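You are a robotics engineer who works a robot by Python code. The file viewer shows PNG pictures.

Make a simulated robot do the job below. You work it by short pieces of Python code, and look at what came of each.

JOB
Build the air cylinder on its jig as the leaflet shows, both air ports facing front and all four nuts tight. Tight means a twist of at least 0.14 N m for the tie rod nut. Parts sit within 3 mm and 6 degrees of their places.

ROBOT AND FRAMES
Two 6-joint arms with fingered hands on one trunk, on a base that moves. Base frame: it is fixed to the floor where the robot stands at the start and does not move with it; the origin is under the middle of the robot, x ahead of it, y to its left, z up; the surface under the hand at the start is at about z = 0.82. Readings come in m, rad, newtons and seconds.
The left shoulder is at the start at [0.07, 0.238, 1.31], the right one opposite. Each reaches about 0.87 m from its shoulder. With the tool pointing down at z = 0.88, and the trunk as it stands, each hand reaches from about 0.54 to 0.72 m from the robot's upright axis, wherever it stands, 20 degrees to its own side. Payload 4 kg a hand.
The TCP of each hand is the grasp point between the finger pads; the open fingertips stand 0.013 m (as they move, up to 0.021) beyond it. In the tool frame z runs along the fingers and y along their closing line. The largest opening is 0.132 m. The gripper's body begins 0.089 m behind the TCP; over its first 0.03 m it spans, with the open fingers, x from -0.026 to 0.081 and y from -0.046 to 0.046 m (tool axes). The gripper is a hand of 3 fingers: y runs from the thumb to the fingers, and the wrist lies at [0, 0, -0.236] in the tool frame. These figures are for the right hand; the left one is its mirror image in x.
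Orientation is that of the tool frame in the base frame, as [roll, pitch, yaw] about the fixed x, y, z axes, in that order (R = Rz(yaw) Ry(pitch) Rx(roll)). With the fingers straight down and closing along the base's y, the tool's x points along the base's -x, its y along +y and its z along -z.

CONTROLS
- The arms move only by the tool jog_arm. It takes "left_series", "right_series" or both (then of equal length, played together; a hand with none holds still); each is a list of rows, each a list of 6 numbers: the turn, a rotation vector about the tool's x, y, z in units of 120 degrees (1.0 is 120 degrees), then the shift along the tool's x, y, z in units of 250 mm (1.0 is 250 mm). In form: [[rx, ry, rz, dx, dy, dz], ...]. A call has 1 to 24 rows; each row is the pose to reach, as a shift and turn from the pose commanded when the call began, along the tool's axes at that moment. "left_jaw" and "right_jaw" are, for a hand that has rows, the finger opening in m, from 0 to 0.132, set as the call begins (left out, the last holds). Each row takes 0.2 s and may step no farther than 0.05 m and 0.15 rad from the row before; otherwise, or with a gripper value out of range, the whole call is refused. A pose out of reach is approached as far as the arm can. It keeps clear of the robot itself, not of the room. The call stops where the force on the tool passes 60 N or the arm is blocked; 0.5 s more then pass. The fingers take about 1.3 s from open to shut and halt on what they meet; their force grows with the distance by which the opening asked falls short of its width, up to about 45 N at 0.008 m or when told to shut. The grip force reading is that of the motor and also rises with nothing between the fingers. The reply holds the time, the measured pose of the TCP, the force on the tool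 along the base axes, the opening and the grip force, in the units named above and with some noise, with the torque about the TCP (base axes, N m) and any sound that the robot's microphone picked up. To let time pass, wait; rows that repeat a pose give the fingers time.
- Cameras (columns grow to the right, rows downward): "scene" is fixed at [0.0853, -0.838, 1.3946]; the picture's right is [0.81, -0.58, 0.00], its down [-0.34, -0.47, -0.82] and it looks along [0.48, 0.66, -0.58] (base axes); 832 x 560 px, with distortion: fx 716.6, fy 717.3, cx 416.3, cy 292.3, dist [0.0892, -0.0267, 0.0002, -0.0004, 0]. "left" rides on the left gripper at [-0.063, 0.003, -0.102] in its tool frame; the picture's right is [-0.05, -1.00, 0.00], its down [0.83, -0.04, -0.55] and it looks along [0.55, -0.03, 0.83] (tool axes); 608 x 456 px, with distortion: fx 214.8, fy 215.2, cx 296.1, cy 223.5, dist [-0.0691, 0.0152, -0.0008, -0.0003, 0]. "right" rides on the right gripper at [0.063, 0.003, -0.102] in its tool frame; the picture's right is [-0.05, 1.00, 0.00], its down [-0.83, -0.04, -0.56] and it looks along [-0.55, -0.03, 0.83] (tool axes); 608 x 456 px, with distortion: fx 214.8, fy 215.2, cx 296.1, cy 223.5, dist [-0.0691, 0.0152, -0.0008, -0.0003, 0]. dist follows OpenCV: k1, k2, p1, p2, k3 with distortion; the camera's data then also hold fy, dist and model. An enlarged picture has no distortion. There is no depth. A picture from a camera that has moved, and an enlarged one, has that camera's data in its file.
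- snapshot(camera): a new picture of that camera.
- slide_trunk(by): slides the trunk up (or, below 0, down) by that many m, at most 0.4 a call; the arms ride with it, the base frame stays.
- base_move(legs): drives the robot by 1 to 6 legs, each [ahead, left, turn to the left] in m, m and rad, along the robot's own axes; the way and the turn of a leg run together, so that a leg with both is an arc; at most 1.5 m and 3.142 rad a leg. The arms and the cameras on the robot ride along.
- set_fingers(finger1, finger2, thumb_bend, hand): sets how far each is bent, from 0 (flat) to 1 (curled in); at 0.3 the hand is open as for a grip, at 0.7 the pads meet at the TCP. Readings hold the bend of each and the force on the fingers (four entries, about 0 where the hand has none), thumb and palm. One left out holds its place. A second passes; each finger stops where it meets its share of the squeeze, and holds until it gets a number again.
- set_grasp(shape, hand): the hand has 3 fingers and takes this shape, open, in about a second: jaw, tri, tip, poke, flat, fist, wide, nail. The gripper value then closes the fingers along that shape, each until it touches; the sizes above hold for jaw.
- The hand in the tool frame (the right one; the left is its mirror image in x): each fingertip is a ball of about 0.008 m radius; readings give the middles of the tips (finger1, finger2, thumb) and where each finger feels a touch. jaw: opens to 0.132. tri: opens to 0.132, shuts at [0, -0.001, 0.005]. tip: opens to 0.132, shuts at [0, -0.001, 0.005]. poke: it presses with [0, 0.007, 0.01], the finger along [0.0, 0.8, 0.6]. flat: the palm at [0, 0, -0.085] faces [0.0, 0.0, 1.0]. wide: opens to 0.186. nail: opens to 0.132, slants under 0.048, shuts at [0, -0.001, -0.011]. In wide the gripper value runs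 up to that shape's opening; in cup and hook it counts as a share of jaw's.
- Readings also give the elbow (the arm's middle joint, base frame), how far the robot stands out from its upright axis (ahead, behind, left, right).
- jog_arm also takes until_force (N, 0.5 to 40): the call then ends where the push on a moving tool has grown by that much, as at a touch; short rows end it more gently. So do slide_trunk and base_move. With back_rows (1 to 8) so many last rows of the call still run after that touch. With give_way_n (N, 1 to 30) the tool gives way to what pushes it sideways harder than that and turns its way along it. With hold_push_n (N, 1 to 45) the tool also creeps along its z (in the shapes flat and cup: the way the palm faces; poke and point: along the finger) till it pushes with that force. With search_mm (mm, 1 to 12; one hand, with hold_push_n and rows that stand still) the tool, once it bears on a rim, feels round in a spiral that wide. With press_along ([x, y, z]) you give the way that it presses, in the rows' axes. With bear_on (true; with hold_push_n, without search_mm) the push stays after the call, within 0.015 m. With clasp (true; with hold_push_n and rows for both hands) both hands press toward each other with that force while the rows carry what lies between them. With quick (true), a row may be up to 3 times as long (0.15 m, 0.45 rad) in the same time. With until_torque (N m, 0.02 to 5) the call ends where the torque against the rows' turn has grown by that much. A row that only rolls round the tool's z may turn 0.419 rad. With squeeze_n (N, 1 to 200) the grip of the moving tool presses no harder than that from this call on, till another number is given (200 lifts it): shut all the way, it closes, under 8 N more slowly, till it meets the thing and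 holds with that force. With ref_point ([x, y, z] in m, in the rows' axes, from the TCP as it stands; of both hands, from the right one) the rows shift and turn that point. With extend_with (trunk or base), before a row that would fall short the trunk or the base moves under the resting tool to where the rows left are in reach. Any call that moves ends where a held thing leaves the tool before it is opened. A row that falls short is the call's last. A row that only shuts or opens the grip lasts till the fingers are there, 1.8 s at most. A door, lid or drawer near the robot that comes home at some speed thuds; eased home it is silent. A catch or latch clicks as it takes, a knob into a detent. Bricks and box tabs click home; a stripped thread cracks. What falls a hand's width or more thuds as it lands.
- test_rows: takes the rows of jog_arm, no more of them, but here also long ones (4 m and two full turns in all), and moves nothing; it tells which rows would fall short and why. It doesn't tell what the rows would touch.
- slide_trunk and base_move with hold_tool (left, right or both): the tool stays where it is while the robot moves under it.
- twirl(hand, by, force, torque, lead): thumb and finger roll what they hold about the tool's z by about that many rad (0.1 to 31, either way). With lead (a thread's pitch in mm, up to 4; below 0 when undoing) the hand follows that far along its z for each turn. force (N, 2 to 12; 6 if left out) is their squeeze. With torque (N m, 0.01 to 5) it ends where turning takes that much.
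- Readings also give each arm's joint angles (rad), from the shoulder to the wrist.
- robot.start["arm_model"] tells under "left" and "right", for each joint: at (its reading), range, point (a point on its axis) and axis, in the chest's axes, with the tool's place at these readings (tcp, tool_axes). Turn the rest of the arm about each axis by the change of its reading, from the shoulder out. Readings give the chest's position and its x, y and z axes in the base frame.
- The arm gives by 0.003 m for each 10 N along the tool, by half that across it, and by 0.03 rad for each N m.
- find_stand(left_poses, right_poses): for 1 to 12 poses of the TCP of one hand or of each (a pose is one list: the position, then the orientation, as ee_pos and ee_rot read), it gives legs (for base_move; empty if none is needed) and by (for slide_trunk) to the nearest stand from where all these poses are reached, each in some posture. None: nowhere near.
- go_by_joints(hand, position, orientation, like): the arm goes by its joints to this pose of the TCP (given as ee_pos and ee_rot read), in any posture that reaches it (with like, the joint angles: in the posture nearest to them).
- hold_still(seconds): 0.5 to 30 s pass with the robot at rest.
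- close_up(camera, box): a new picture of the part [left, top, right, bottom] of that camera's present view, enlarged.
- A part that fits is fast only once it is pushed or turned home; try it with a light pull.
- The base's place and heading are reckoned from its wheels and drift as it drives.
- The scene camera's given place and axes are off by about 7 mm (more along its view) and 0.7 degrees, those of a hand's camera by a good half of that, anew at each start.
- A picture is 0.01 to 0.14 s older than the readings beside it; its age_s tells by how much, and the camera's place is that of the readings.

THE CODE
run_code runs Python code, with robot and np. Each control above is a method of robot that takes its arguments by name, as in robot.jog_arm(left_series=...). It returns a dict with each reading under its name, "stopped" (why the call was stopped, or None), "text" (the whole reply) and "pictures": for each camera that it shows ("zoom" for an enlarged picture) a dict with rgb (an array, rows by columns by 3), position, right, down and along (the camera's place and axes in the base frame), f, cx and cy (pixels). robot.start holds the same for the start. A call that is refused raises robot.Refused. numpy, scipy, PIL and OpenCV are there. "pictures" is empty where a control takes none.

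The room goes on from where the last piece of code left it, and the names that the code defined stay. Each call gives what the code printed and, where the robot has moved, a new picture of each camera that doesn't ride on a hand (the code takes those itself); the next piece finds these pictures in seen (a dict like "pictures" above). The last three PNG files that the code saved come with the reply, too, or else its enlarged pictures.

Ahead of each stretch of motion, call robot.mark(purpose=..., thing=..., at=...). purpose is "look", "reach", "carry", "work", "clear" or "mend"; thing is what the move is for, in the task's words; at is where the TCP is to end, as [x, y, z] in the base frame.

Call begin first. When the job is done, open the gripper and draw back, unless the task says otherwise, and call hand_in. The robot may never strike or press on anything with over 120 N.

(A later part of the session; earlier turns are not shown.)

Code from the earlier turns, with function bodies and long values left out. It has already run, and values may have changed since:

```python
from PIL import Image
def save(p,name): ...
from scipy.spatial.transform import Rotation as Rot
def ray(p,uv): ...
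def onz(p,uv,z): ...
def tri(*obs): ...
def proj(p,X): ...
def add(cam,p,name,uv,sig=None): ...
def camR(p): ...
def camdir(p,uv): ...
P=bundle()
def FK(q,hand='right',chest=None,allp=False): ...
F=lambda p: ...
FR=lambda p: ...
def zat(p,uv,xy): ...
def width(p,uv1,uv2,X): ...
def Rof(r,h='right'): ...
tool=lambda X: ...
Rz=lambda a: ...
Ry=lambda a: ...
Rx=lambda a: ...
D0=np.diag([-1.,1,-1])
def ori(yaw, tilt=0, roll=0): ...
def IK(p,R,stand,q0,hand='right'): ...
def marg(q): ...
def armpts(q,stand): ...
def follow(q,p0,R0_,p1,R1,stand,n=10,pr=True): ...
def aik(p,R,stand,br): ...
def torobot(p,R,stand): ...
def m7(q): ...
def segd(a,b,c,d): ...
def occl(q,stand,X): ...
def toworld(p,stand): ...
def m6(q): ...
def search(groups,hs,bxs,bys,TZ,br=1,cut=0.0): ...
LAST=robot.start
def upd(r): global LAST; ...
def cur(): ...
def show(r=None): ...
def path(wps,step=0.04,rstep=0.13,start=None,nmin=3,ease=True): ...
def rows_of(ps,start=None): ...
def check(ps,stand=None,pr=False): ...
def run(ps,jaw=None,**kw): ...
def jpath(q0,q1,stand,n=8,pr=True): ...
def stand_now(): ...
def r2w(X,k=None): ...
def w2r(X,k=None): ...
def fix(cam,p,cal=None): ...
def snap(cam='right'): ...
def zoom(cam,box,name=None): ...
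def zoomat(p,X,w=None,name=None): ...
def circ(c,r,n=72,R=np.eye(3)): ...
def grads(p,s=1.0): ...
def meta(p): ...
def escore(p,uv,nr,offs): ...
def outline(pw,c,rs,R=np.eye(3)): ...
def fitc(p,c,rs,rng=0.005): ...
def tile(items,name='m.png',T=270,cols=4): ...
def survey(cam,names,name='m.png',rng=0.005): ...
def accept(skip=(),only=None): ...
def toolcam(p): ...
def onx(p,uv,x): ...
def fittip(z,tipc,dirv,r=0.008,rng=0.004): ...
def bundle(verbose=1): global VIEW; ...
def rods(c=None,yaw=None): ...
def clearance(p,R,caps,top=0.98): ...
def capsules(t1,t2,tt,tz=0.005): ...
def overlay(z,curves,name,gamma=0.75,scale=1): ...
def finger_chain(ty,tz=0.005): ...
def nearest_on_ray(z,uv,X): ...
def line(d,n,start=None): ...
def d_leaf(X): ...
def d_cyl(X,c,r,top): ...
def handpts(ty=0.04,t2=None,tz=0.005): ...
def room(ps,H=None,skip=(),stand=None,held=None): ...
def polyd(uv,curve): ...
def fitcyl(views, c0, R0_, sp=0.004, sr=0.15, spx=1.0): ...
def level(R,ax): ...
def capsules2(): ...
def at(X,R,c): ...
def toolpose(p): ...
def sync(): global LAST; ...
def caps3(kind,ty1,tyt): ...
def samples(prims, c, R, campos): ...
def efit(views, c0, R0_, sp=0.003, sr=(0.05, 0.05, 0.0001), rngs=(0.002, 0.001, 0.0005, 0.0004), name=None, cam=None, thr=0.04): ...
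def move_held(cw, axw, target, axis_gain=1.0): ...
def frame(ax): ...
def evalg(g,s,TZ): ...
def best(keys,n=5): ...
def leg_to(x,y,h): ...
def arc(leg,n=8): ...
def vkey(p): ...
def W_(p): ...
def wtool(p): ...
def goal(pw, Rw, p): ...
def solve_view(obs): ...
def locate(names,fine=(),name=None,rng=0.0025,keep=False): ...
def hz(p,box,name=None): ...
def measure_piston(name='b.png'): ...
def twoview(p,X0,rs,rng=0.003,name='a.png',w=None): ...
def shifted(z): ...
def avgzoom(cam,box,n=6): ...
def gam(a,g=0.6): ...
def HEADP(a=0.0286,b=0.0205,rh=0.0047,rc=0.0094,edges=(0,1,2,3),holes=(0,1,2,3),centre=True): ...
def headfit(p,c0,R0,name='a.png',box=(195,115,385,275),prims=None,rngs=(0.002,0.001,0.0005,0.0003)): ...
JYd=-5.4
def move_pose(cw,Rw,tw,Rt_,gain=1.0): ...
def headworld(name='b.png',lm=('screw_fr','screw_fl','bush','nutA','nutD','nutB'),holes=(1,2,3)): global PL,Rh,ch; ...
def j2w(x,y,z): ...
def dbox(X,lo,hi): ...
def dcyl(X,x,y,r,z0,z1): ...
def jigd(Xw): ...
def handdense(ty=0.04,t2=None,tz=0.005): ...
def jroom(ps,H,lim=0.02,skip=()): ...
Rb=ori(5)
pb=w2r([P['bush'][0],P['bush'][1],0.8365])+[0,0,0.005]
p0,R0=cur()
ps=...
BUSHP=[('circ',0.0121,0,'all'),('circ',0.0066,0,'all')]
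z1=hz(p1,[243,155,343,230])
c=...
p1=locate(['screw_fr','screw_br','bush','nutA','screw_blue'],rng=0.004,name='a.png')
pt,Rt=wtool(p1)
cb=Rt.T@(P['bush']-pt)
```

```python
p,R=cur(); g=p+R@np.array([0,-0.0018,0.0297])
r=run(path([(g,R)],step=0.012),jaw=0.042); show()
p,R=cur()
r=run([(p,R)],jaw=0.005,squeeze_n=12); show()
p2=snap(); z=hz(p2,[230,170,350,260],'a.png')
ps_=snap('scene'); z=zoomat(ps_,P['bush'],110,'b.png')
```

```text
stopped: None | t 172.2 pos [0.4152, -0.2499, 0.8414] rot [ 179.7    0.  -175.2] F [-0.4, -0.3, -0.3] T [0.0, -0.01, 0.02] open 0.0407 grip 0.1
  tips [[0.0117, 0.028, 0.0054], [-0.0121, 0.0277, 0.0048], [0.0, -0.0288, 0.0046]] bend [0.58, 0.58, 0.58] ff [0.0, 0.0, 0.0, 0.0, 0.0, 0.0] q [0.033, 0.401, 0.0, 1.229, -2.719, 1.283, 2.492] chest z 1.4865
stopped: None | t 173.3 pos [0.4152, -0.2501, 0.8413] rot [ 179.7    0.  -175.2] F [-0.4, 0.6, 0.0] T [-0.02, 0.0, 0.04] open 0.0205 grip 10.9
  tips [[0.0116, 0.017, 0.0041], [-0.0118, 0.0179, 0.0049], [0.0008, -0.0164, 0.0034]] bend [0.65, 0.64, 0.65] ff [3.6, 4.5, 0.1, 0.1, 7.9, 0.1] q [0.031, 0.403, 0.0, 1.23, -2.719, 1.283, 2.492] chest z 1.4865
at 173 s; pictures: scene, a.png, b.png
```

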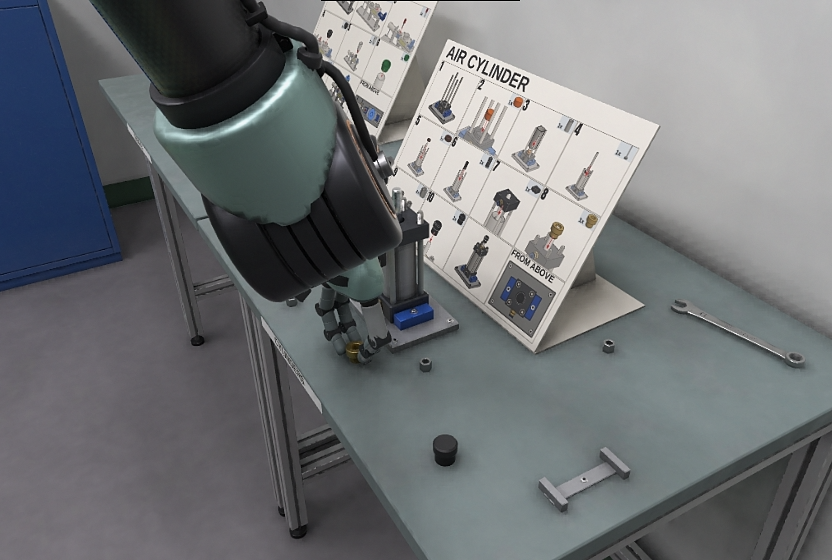

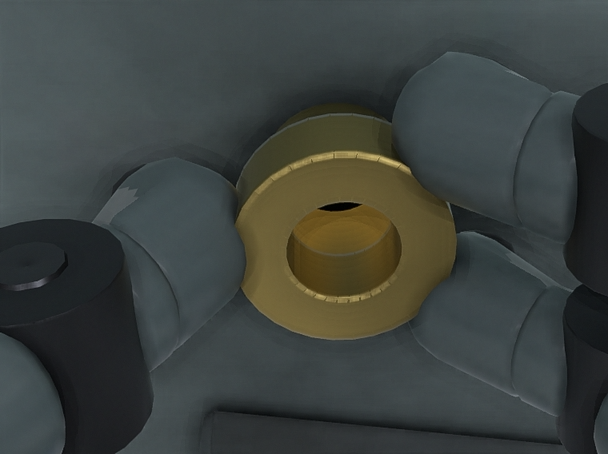

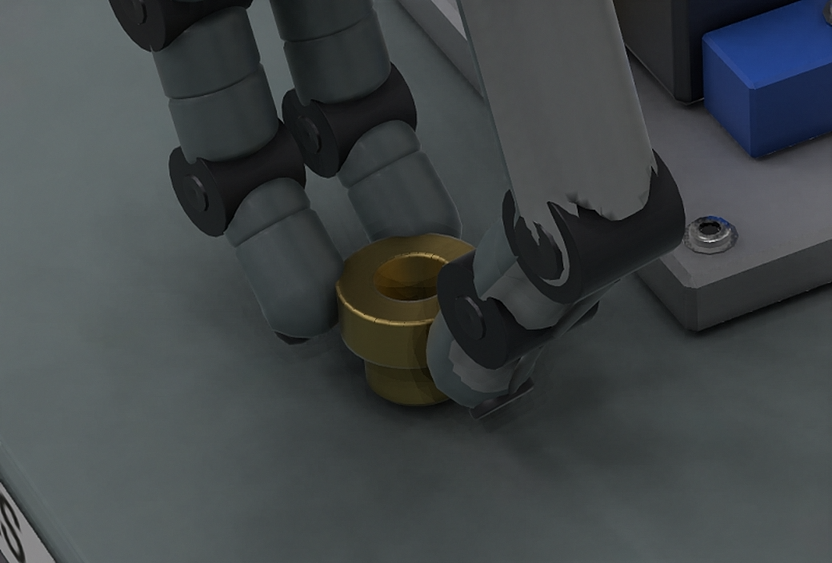

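```python
def bushfit(p,c0,R0=D0.T,name='a.png',box=(245,180,335,248),sr=0.03):
    z=hz(p,box)
    pr=[('circ',0.0125,-0.0007,'far'),('circ',0.0125,-0.0097,'near'),('circ',0.0118,0,'near'),('circ',0.0062,-0.0006,'near'),('circ',0.0068,0,'far')]
    return efit([(z,pr)],c0,R0.copy(),sp=0.002,sr=(sr,sr,1e-4),rngs=(0.0015,0.0008,0.0004,0.0003),name=name,cam=toolcam,thr=0.02)
cb,Rbh=bushfit(p2,np.array([0,0.001,0.001])); print(cb,np.degrees(Rot.from_matrix(Rbh@D0).as_rotvec()))
Rp=ori(JYd-0.5); pj,_=at(w2r([0.5165,-0.1901,1.0345]),Rp,cb)
robot.mark(purpose='carry',thing='brass bushing',at=[float(pj[0]),float(pj[1]),0.99])
p0,R0=cur()
ps=path([(p0+[0,0.001,0.05],ori(4)),(w2r(j2w(-0.08,-0.04,0.99)),ori(0)),(w2r(j2w(-0.04,-0.015,1.038)),ori(-4)),(pj,Rp)],step=0.035)
H=np.vstack([handdense(0.017),[[0,0,0.012,0.013]]])
print(len(ps),check(ps),jroom(ps,H))
```

```text
efit n 76 inl 0.87 d mm [-0.92  1.27 -0.43] rot deg [-8.6  -1.04  0.  ]
[-0.0009  0.0023  0.0006] [ 8.5993 -1.0352 -0.    ]
10 [0.15, 0.18, 0.22, 0.26, 0.26, 0.22, 0.21, 0.24, 0.28, 0.29] {'rod': (0.0035, 9)}
at 173 s; pictures: a.png
```

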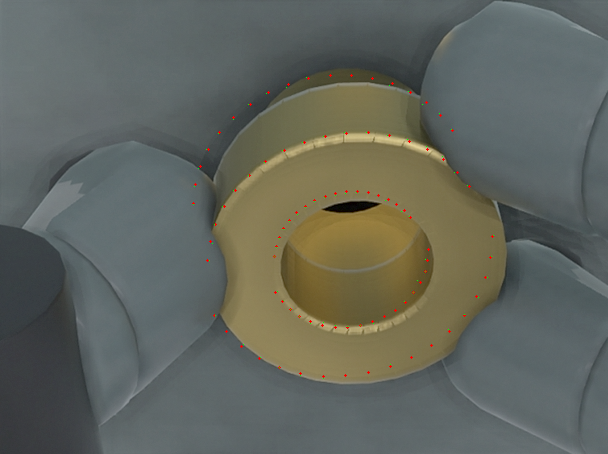

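```python
BPR=[('circ',0.0123,-0.0004,'far'),('circ',0.0125,-0.0097,'near'),('circ',0.0121,-0.0003,'near'),('circ',0.0064,-0.0003,'all')]
def bushfit(p,c0,R0=D0.T,name='a.png',box=(245,180,335,248),sr=0.03,prims=None):
    z=hz(p,box)
    c,R=efit([(z,prims or BPR)],c0,R0.copy(),sp=0.002,sr=(1e-4,1e-4,1e-4),rngs=(0.0012,0.0008),cam=toolcam,thr=0.02)
    return efit([(z,prims or BPR)],c,R,sp=0.001,sr=(sr,sr,1e-4),rngs=(0.0006,0.0004,0.0003),name=name,cam=toolcam,thr=0.02)
cb,Rbh=bushfit(p2,np.array([-0.0012,0.0026,0.001])); print(cb,np.degrees(Rot.from_matrix(Rbh@D0).as_rotvec()))
```

```text
efit n 89 inl 0.60 d mm [-0.04  0.21 -1.23] rot deg [-0. -0. -0.]
efit n 84 inl 0.87 d mm [-0.11  0.13  0.05] rot deg [-3.44  0.39 -0.  ]
[-0.0014  0.0029 -0.0002] [3.4375 0.3883 0.    ]
at 173 s; pictures: a.png
```

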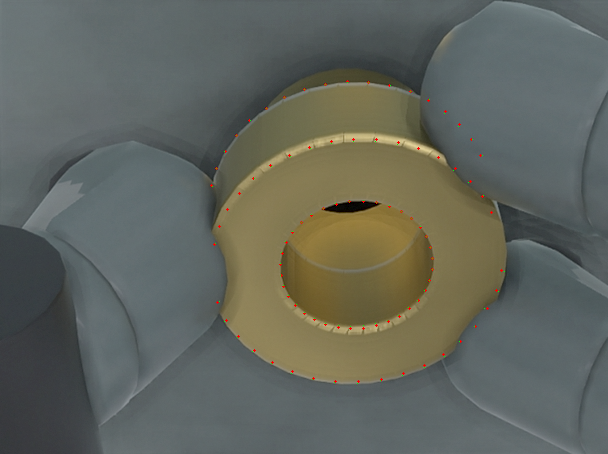

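```python
Rp=ori(JYd-0.5); pj,_=at(w2r([0.5165,-0.1901,1.036]),Rp,cb)
p0,R0=cur()
ps=path([(p0+[0,0.001,0.05],ori(4)),(w2r(j2w(-0.08,-0.04,0.995)),ori(0)),(w2r(j2w(-0.04,-0.015,1.04)),ori(-4)),(pj,Rp)],step=0.033)
print(jroom(ps,H))
r=run(ps); show()
PL=locate(['screw_fr','screw_fl','nutA','nutD','nutB','knob'],rng=0.005)
cb,Rbh=bushfit(PL,cb,Rbh); print(cb,np.degrees(Rot.from_matrix(Rbh@D0).as_rotvec()))
pt,Rt=wtool(PL); cw=pt+Rt@cb; Rw=Rt@Rbh; print(cw,Rw[:,2])
zS=zoomat(ps_,cw-[0,0,0.02],110,'b.png')
Image.fromarray(PL['rgb']).save('c.png')
```

```text
{'rod': (0.0042, 9)}
stopped: None | t 176.0 pos [0.5118, -0.2007, 1.0366] rot [-179.8    0.2  174.4] F [-0.4, 0.6, -0.8] T [-0.02, -0.04, 0.01] open 0.0204 grip 12.0
  tips [[0.0124, 0.0155, 0.0044], [-0.0115, 0.0166, 0.005], [0.0008, -0.0164, 0.0034]] bend [0.65, 0.65, 0.64] ff [4.5, 5.3, 0.1, 0.0, 9.1, 0.1] q [0.297, 0.646, 0.0, 1.395, -2.522, 1.721, 2.704] chest z 1.4865
view [ 1.  -0.6  2.3  1.1 -1.2 -0.9] {'screw_fr': 0.5, 'screw_fl': 0.9, 'nutA': 0.5, 'nutD': 0.4, 'nutB': 0.3, 'knob': 2.1}
efit n 89 inl 0.67 d mm [-0.02 -0.22 -0.13] rot deg [ 0. -0. -0.]
efit n 85 inl 0.91 d mm [-0.07 -0.    0.08] rot deg [-0.12  0.03 -0.  ]
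[-0.0014  0.0027 -0.0002] [3.5538 0.4181 0.0005]
[ 0.5162 -0.1867  1.0359] [0.0123 0.0623 0.998 ]
at 176 s; pictures: scene, a.png, b.png, c.png
```

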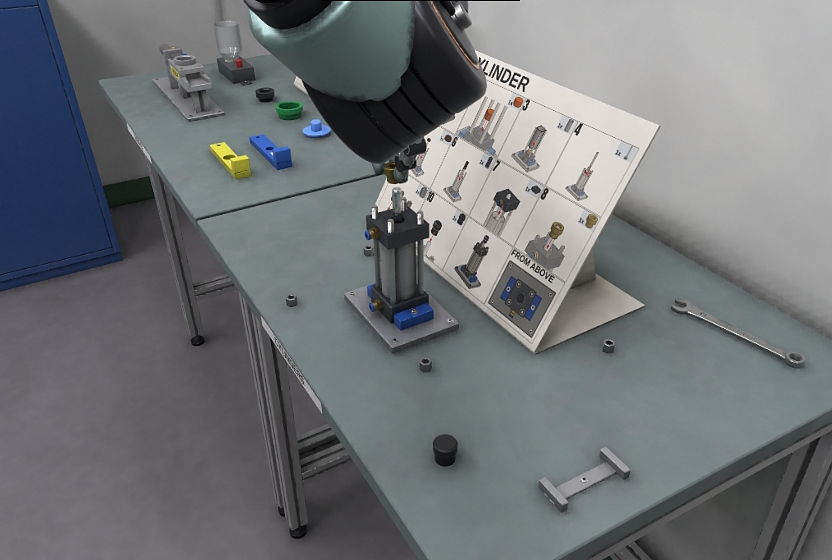

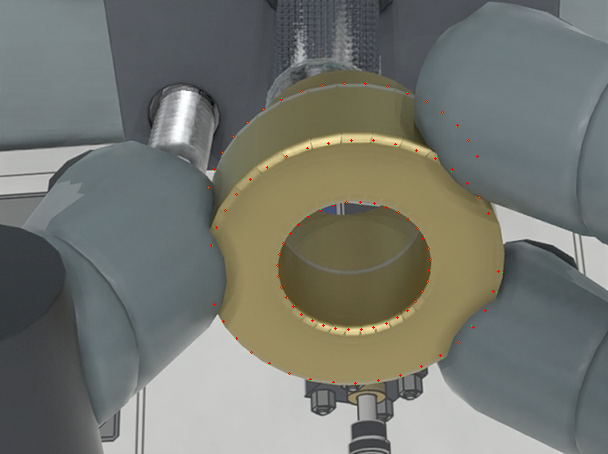

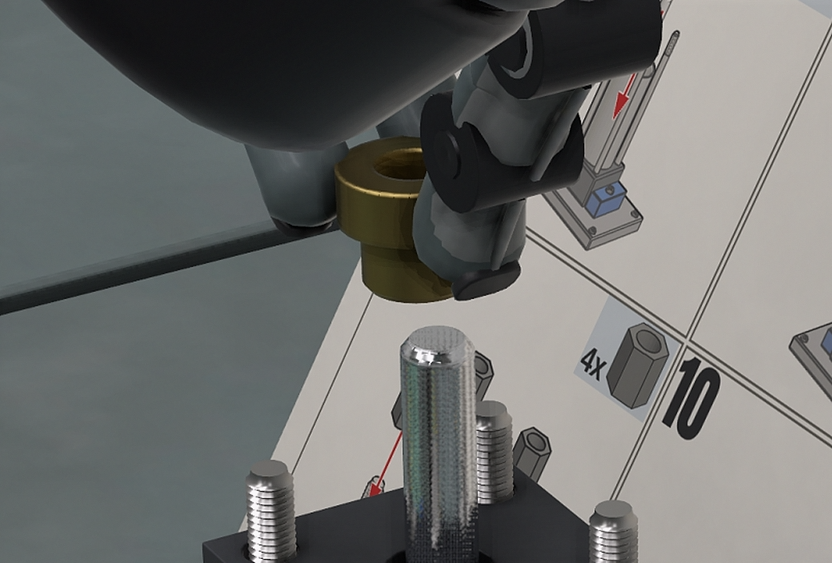

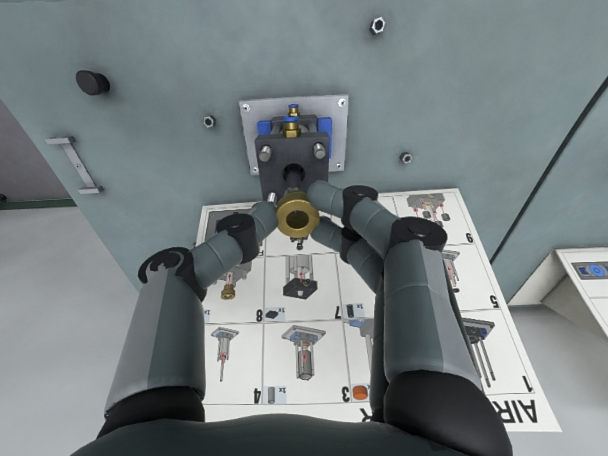

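```python
def bushworld(name='a.png'):
    global PL,cb,Rbh
    PL=locate(['screw_fr','screw_fl','nutA','nutD','nutB'],['FL','FR'],rng=0.005)
    cb,Rbh=bushfit(PL,cb,Rbh,name=None); pt,Rt=wtool(PL); cw=pt+Rt@cb; Rw=Rt@Rbh; print('hand',cw,Rw[:,2],'bottom',cw-0.02*Rw[:,2])
    zS=zoomat(ps_,cw-[0,0,0.02],80); zh=hz(PL,(245,160,335,228))
    rod=[circ(np.array([RODT[0],RODT[1],1.0066]),0.0044),circ(np.array([RODT[0],RODT[1],1.005]),0.006),circ(np.array([0.5164,-0.1903,0.965]),0.0092)]
    a=np.linspace(0,2*np.pi,40); C=lambda r,z: cw+np.c_[r*np.cos(a),r*np.sin(a),0*a+z]@Rw.T
    cv=[np.vstack([C(0.0125,-0.0005),C(0.0125,-0.0097),C(0.009,-0.0195)]),np.vstack(rod)]
    overlay(zS,cv,name); overlay(zh,cv,'b.png',scale=1.3)
    return cw,Rw
RODT=np.array([0.5166,-0.1901])
cw,Rw=bushworld()
```

```text
view [-0.1  0.5  3.   0.7 -1.9 -0.6] {'screw_fr': 0.1, 'screw_fl': 1.2, 'nutA': 0.1, 'nutD': 0.4, 'nutB': 0.5, 'FL': 0.5, 'FR': 1.2}
efit n 88 inl 0.70 d mm [ 0.06  0.02 -0.05] rot deg [ 0. -0. -0.]
efit n 85 inl 0.92 d mm [-0.08 -0.02  0.09] rot deg [ 0.26  0.26 -0.  ]
hand [ 0.516  -0.1869  1.0353] [0.0152 0.0563 0.9983] bottom [ 0.5156 -0.1881  1.0153]
at 176 s; pictures: a.png, b.png
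```

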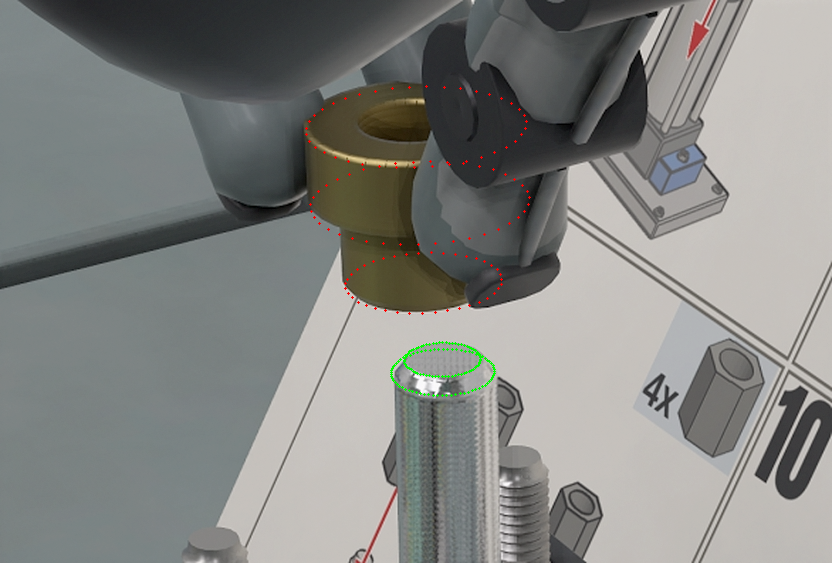

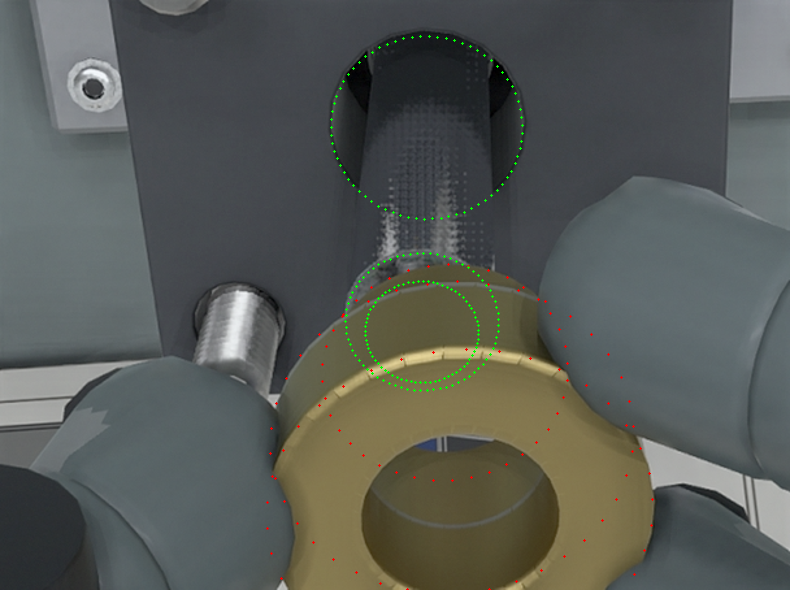

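```python
bot=np.array([0.5154,-0.1879,1.0155])
g=move_held(bot,Rw[:,2],[0.5166,-0.1901,1.0100],0.7)
ps=path([g],step=0.004,rstep=0.02,ease=False)
ps+=[(g[0]-[0,0,z],g[1]) for z in (0.002,0.004,0.007,0.011,0.016,0.021,0.026,0.031,0.035,0.038)]
print(len(ps),check(ps[-1:]),jroom(ps[-1:],handdense(0.0165)),jroom(ps[-1:],handdense(0.021)))
r=run(ps,until_force=3.5); show()
cw,Rw=bushworld()
```

```text
13 [0.31] {'cap': (0.0142, 0), 'rod': (0.0039, 0), 'FL': (0.0029, 0), 'FR': (0.0107, 0), 'BL': (0.0025, 0), 'BR': (0.0092, 0)} {'cap': (0.014, 0), 'rod': (0.0076, 0), 'FL': (0.0019, 0), 'FR': (0.0108, 0), 'BL': (0.0016, 0), 'BR': (0.0093, 0)}
stopped: None | t 179.1 pos [0.511, -0.2062, 0.9906] rot [178.    0.5 174.4] F [-0.3, 1.0, -0.7] T [0.01, -0.02, 0.0] open 0.019 grip 12.1
  tips [[0.0124, 0.0155, 0.0044], [-0.0115, 0.0177, 0.0036], [0.0002, -0.0162, 0.004]] bend [0.65, 0.65, 0.65] ff [4.4, 6.1, 0.0, 0.1, 9.1, 0.1] q [0.241, 0.621, 0.0, 1.33, -2.532, 1.576, 2.672] chest z 1.4865
view [-0.5  0.2  1.9 -1.  -2.  -0.8] {'screw_fr': 0.1, 'screw_fl': 1.2, 'nutA': 0.3, 'nutD': 0.4, 'nutB': 0.6, 'FL': 0.8, 'FR': 1.0}
efit n 85 inl 0.53 d mm [ 0.41 -0.29 -0.32] rot deg [ 0. -0. -0.]
efit n 86 inl 0.85 d mm [-0.03 -0.17 -0.11] rot deg [ 2.79 -0.39 -0.  ]
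hand [ 0.5157 -0.1924  0.9911] [-0.0062 -0.0281  0.9996] bottom [ 0.5159 -0.1918  0.9711]
at 179 s; pictures: scene, a.png, b.png
```

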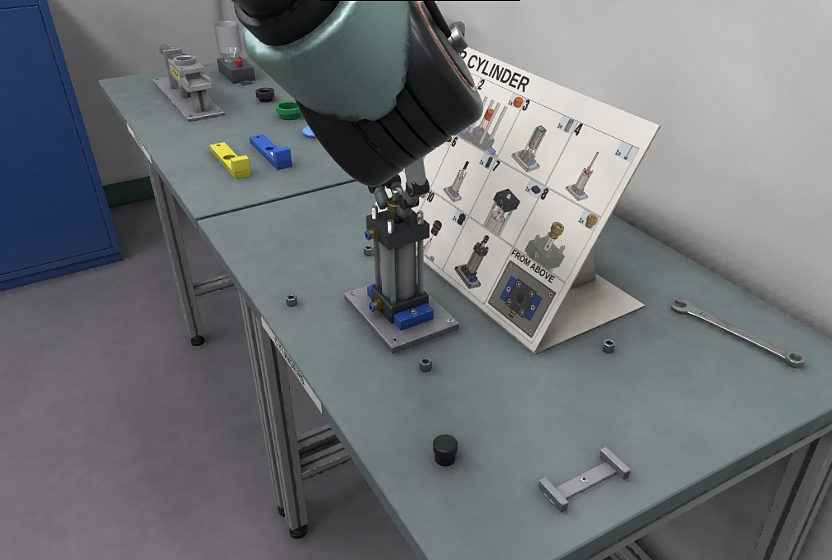

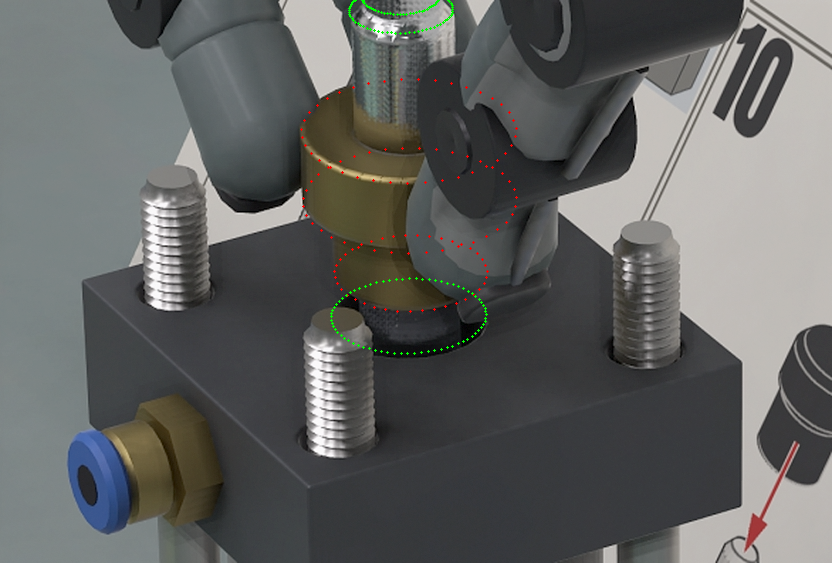

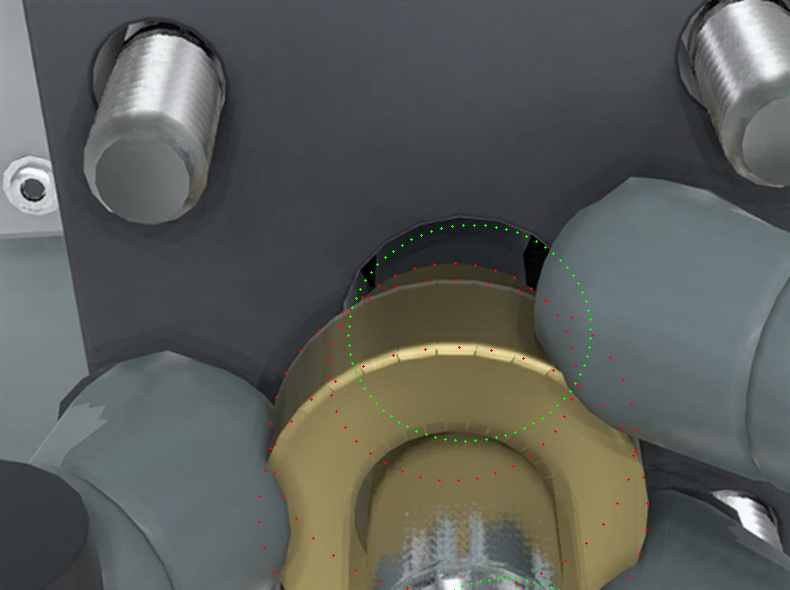

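```python
p,R=cur()
r=run([(p+[0.0003,0.0007,-0.001],R),(p+[0.0005,0.0013,-0.002],R)],until_force=3); show()
p,R=cur()
r=run([(p,R),(p,R)],jaw=0.029); show(); print(r['text'][:300])
PL=snap(); zS=zoomat(ps_,j2w(0,0,0.975),80,'a.png'); zh=hz(PL,(235,140,355,230),'b.png')
```

```text
stopped: None | t 179.7 pos [0.512, -0.204, 0.9897] rot [177.8   0.5 174.5] F [1.0, 0.5, -0.5] T [-0.02, 0.01, 0.0] open 0.019 grip 12.0
  tips [[0.0124, 0.0155, 0.0044], [-0.0115, 0.0177, 0.0036], [0.0002, -0.0162, 0.004]] bend [0.65, 0.65, 0.65] ff [4.2, 6.0, 0.0, 0.0, 9.1, 0.1] q [0.25, 0.614, 0.0, 1.319, -2.541, 1.573, 2.667] chest z 1.4865
stopped: None | t 180.9 pos [0.5124, -0.2051, 0.9903] rot [178.    0.5 174.4] F [0.6, -1.2, 0.9] T [-0.02, 0.0, 0.02] open 0.0269 grip 0.1
  tips [[0.0114, 0.0205, 0.0044], [-0.0122, 0.0195, 0.0032], [0.0005, -0.0218, 0.0042]] bend [0.63, 0.63, 0.62] ff [1.1, 0.0, 0.0, 0.0, 0.1, 0.0] q [0.25, 0.614, 0.0, 1.319, -2.539, 1.574, 2.667] chest z 1.4865
clock: 180.9
left_ee_pos: [-0.0747, 0.2503, 1.114]
left_ee_rot: [3.139, -0.001, -1.996]
left_force: [-0.1, 0.1, 0.1]
left_mean force: [0.1, -0.14, 0.16]
left_ft_torque: [0.01, 0.0, -0.02]
left_opening: 0.1319
left_grasp_force: 0.1
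left_shape: jaw
left_bend: [0.3, 0.3, 0.3]
left_finger forces: [0.1,
at 181 s; pictures: scene, a.png, b.png
```

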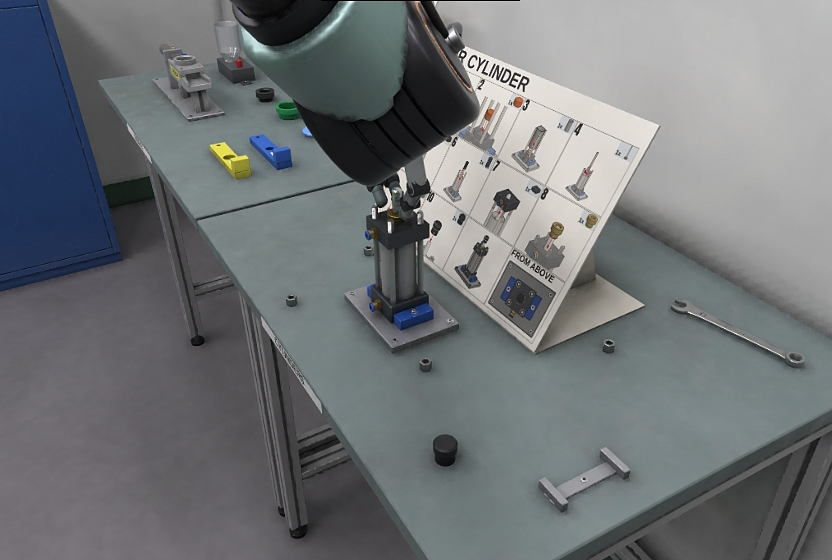

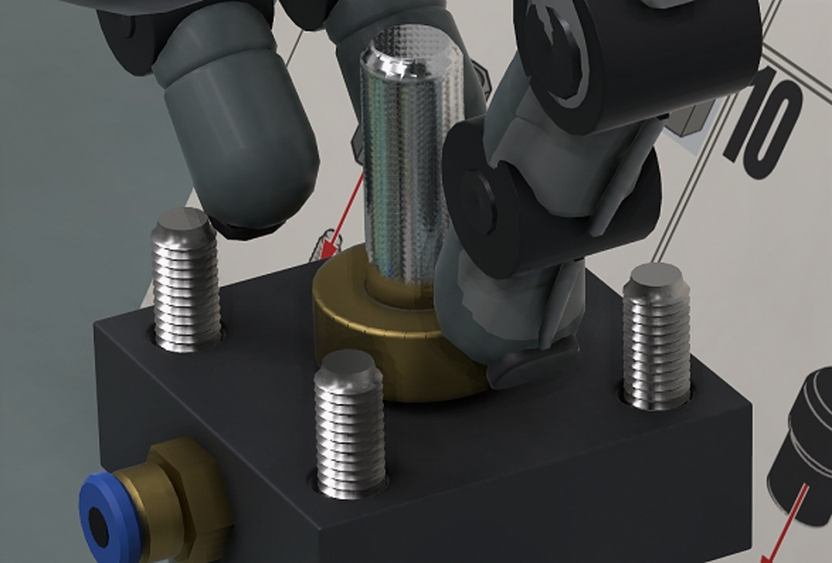

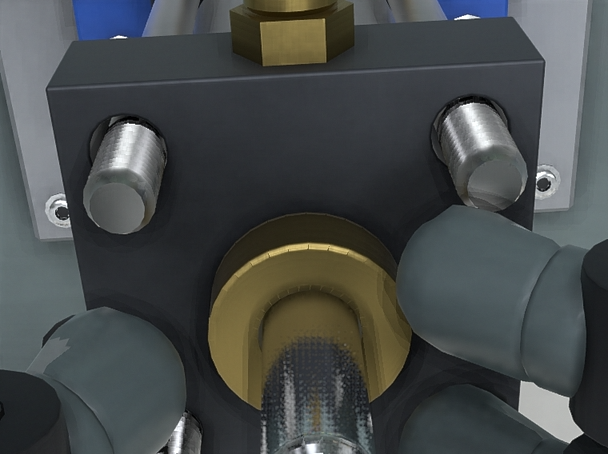

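```python
zS=zoomat(ps_,j2w(0,0,0.972),55)
A=0.0286
sq=np.vstack([np.linspace(j2w(*a,0.9647),j2w(*b,0.9647),25) for a,b in (((-A,A),(-A,-A)),((-A,-A),(A,-A)))])
overlay(zS,[np.vstack([circ(j2w(0,0,0.9744),0.0125),circ(j2w(0,0,0.9647),0.0125)]),sq],'a.png',gamma=0.55,scale=1.4)
print([k for k in r.keys() if 'sound' in k or 'hear' in k], r['text'][-400:])
```

```text
[] , 0.0, 1.319, -2.539, 1.574, 2.667]
right_elbow: [0.3252, -0.4728, 1.2413]
right joints allow a turn about the tool's z of: [0.349, -5.585]
trunk travel left (down, up): [-0.932, 0.008]
robot x, y, heading: [-0.1306, -0.4489, 1.143]
stands out: [0.744, 0.268, 0.32, 0.528]
chest position: [-0.1271, -0.4414, 1.4865]
chest axes: [[0.4147, 0.91, -0.0029], [-0.91, 0.4147, 0.0009], [0.002, 0.0022, 1.0]]
at 181 s; pictures: a.png
```

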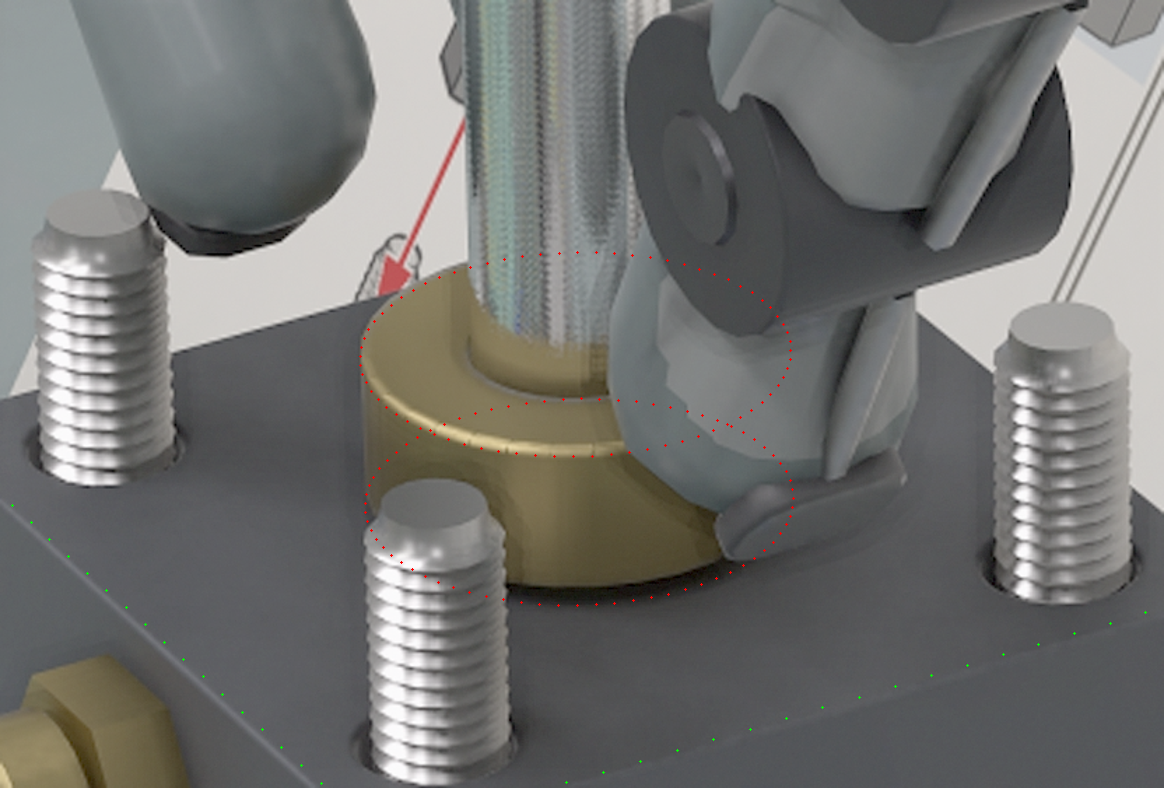

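```python
p,R=cur()
robot.mark(purpose='work',thing='brass bushing',at=[float(p[0]),float(p[1]),0.984])
r=run([(p+[0,0.0008,0],R)],jaw=0.0095,squeeze_n=30); show()
p,R=cur()
r=run(line([0,0,-0.013],9),until_force=18); show(); print(r['text'][-100:],[l for l in r['text'].split('\n') if 'sound' in l or 'hear' in l or 'touch' in l])
zS=zoomat(ps_,j2w(0,0,0.972),55)
overlay(zS,[np.vstack([circ(j2w(0,0,0.9744),0.0125),circ(j2w(0,0,0.9647),0.0125)]),sq],'a.png',gamma=0.55,scale=1.4)
PL=snap(); zh=hz(PL,(235,140,355,230),'b.png')
```

```text
stopped: None | t 182.4 pos [0.5137, -0.2057, 0.989] rot [178.2   0.5 174.3] F [-0.2, -5.0, 0.1] T [0.01, -0.03, 0.0] open 0.0069 grip 3.8
  tips [[0.0122, 0.0032, 0.0022], [-0.0121, 0.0055, 0.0021], [-0.0003, -0.0065, 0.0011]] bend [0.73, 0.72, 0.69] ff [7.4, 8.1, 0.1, 0.0, 1.8, 0.1] q [0.25, 0.613, 0.0, 1.316, -2.545, 1.574, 2.667] chest z 1.4859
stopped: stopped in row 2 (right hand): the held thing left the tool; the commanded pose is now the measured one | t 183.2 pos [0.5125, -0.2052, 0.9892] rot [178.2   0.5 174.3] F [-0.6, 0.3, 1.7] T [0.0, -0.02, -0.02] open 0.0107 grip 0.1
  tips [[0.0116, 0.0176, 0.0067], [-0.0113, 0.0148, 0.0059], [0.0006, -0.0139, 0.0038]] bend [0.65, 0.66, 0.67] ff [0.7, 1.6, 0.0, 0.1, 0.1, 0.1] q [0.25, 0.614, 0.0, 1.314, -2.541, 1.574, 2.665] chest z 1.4858
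pped in row 2 (right hand): the held thing left the tool; the commanded pose is now the measured one ['right_touch: [[0.0156, 0.0231, 0.0108], [-0.0074, 0.0142, 0.0151], -]']
at 184 s; pictures: scene, a.png, b.png
```

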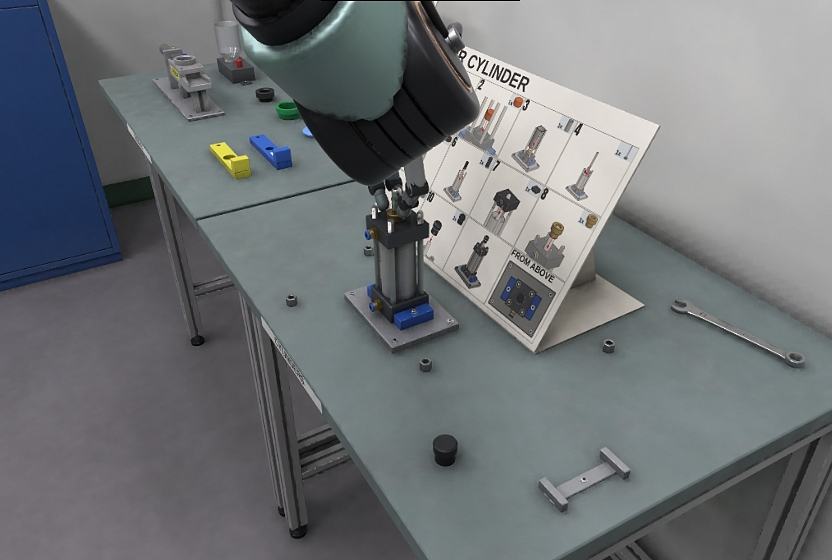

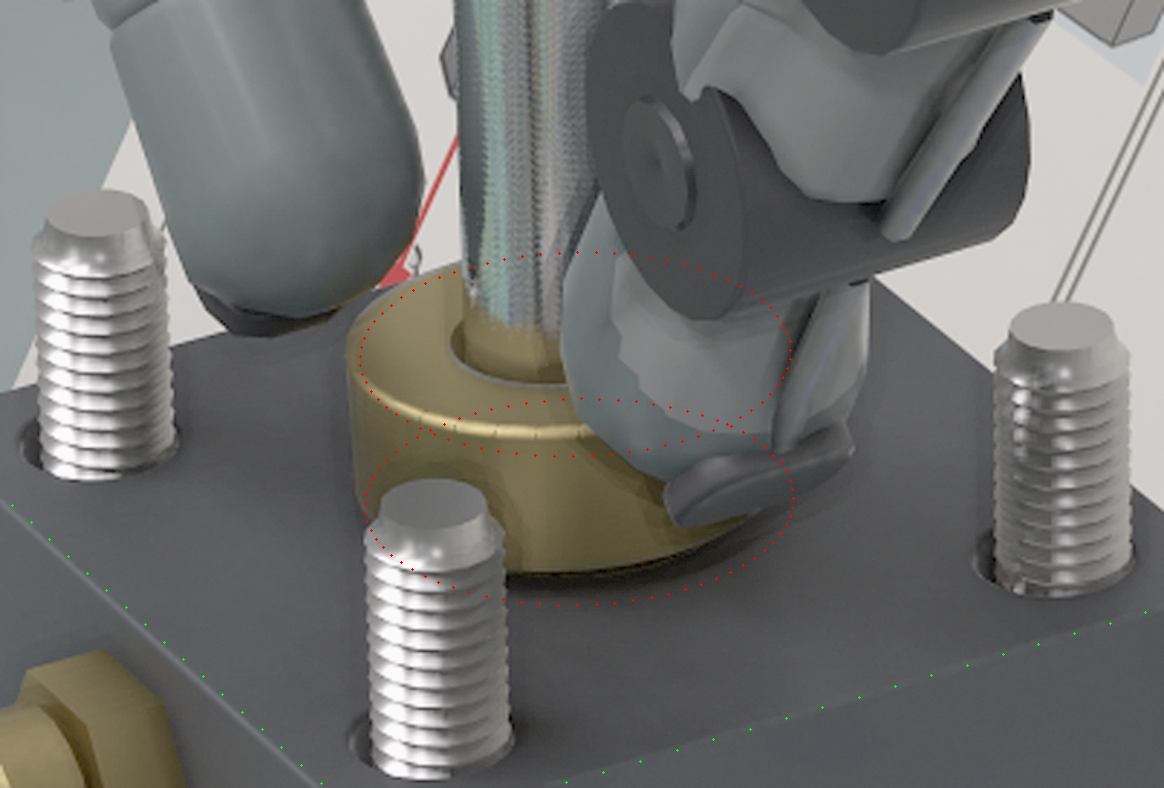

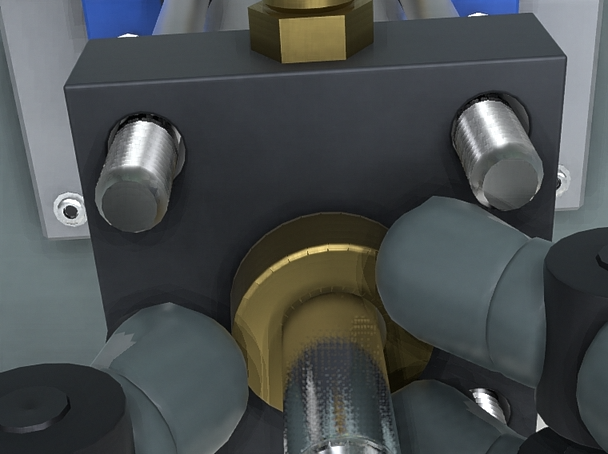

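```python
r=robot.snapshot(camera='right'); print(r['text'][:1500])
PL=locate(['screw_fr','screw_fl','nutA','nutD','nutB'],['FL','FR'],rng=0.005); pt,Rt=wtool(PL); print(Rt.T@(j2w(0,0,0.975)-pt))
```

```text
taken
view [ 0.2  0.5  0.5  0.6 -1.2 -0.3] {'screw_fr': 0.3, 'screw_fl': 1.1, 'nutA': 0.1, 'nutD': 0.4, 'nutB': 0.2, 'FL': 1.0, 'FR': 0.3}
[-0.0006  0.0039  0.0139]
at 184 s; pictures: 668_zoom.png, 669_zoom.png, 670_zoom.png
```

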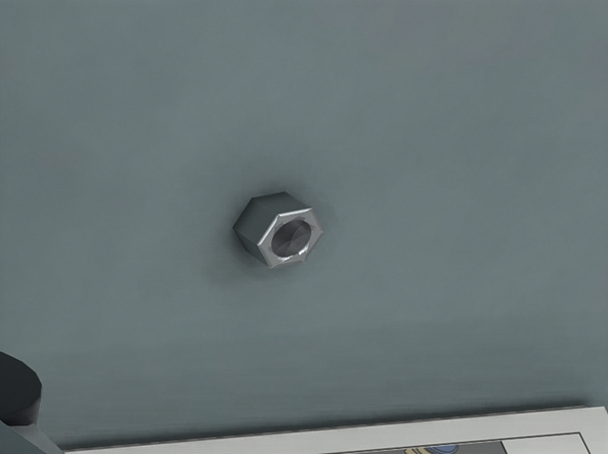

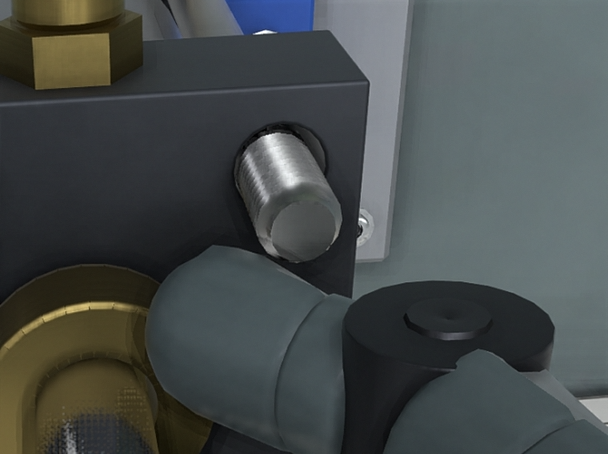

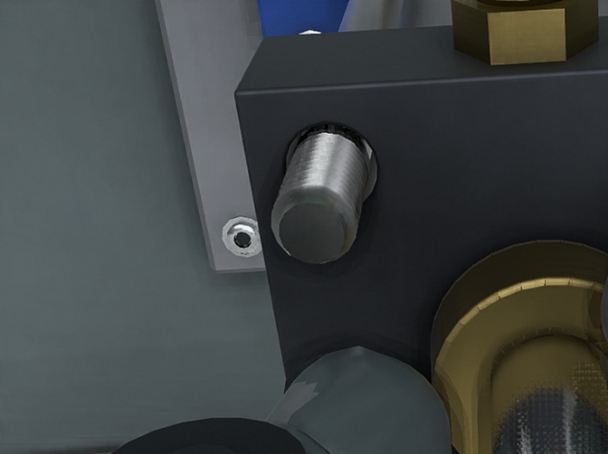

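```python
p,R=cur()
r=run([(p+[0,0.0005,0.002],R)]*2,jaw=0.003,squeeze_n=3); show()
```

```text
stopped: None | t 184.4 pos [0.5121, -0.205, 0.9915] rot [178.2   0.5 174.3] F [0.4, 0.4, 0.6] T [0.07, 0.01, -0.02] open 0.0077 grip 3.1
  tips [[0.0121, 0.0111, 0.0029], [-0.0125, 0.0109, 0.0051], [0.0, -0.0103, 0.0028]] bend [0.69, 0.68, 0.68] ff [0.1, 0.3, 0.0, 0.0, 0.6, 0.0] q [0.25, 0.616, 0.0, 1.319, -2.539, 1.58, 2.669] chest z 1.4858
at 184 s; pictures: scene
```

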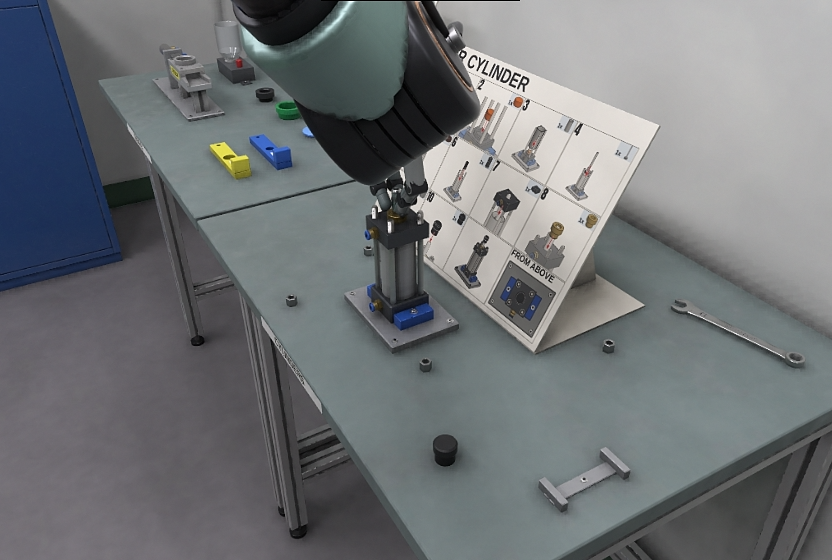

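```python
def sounds(r): return [l for l in r['text'].split('\n') if any(w in l.lower() for w in ('sound','hear','click','right_touch','thud','crack'))]
r=run(line([0,0,-0.016],10),until_force=25); show(); print(sounds(r))
zS=zoomat(ps_,j2w(0,0,0.972),55)
overlay(zS,[np.vstack([circ(j2w(0,0,0.9744),0.0125),circ(j2w(0,0,0.9647),0.0125)]),sq],'a.png',gamma=0.55,scale=1.4)
PL=snap(); zh=hz(PL,(235,140,355,230),'b.png')
```

```text
stopped: None | t 186.7 pos [0.5129, -0.2039, 0.9877] rot [177.5   1.  174.5] F [0.7, -1.2, 21.8] T [0.07, -0.05, -0.02] open 0.0085 grip 3.4
  tips [[0.0125, 0.009, 0.0028], [-0.0127, 0.0089, 0.0037], [0.0, -0.0103, 0.0028]] bend [0.7, 0.7, 0.68] ff [7.3, 9.2, 0.0, 0.0, 7.6, 0.0] q [0.258, 0.606, 0.0, 1.292, -2.553, 1.552, 2.653] chest z 1.487
['right_touch: [[0.0099, 0.0073, 0.0116], [-0.0081, 0.0083, 0.012], [0.0, -0.0073, 0.008]]', 'heard: snap']
at 187 s; pictures: scene, a.png, b.png
```

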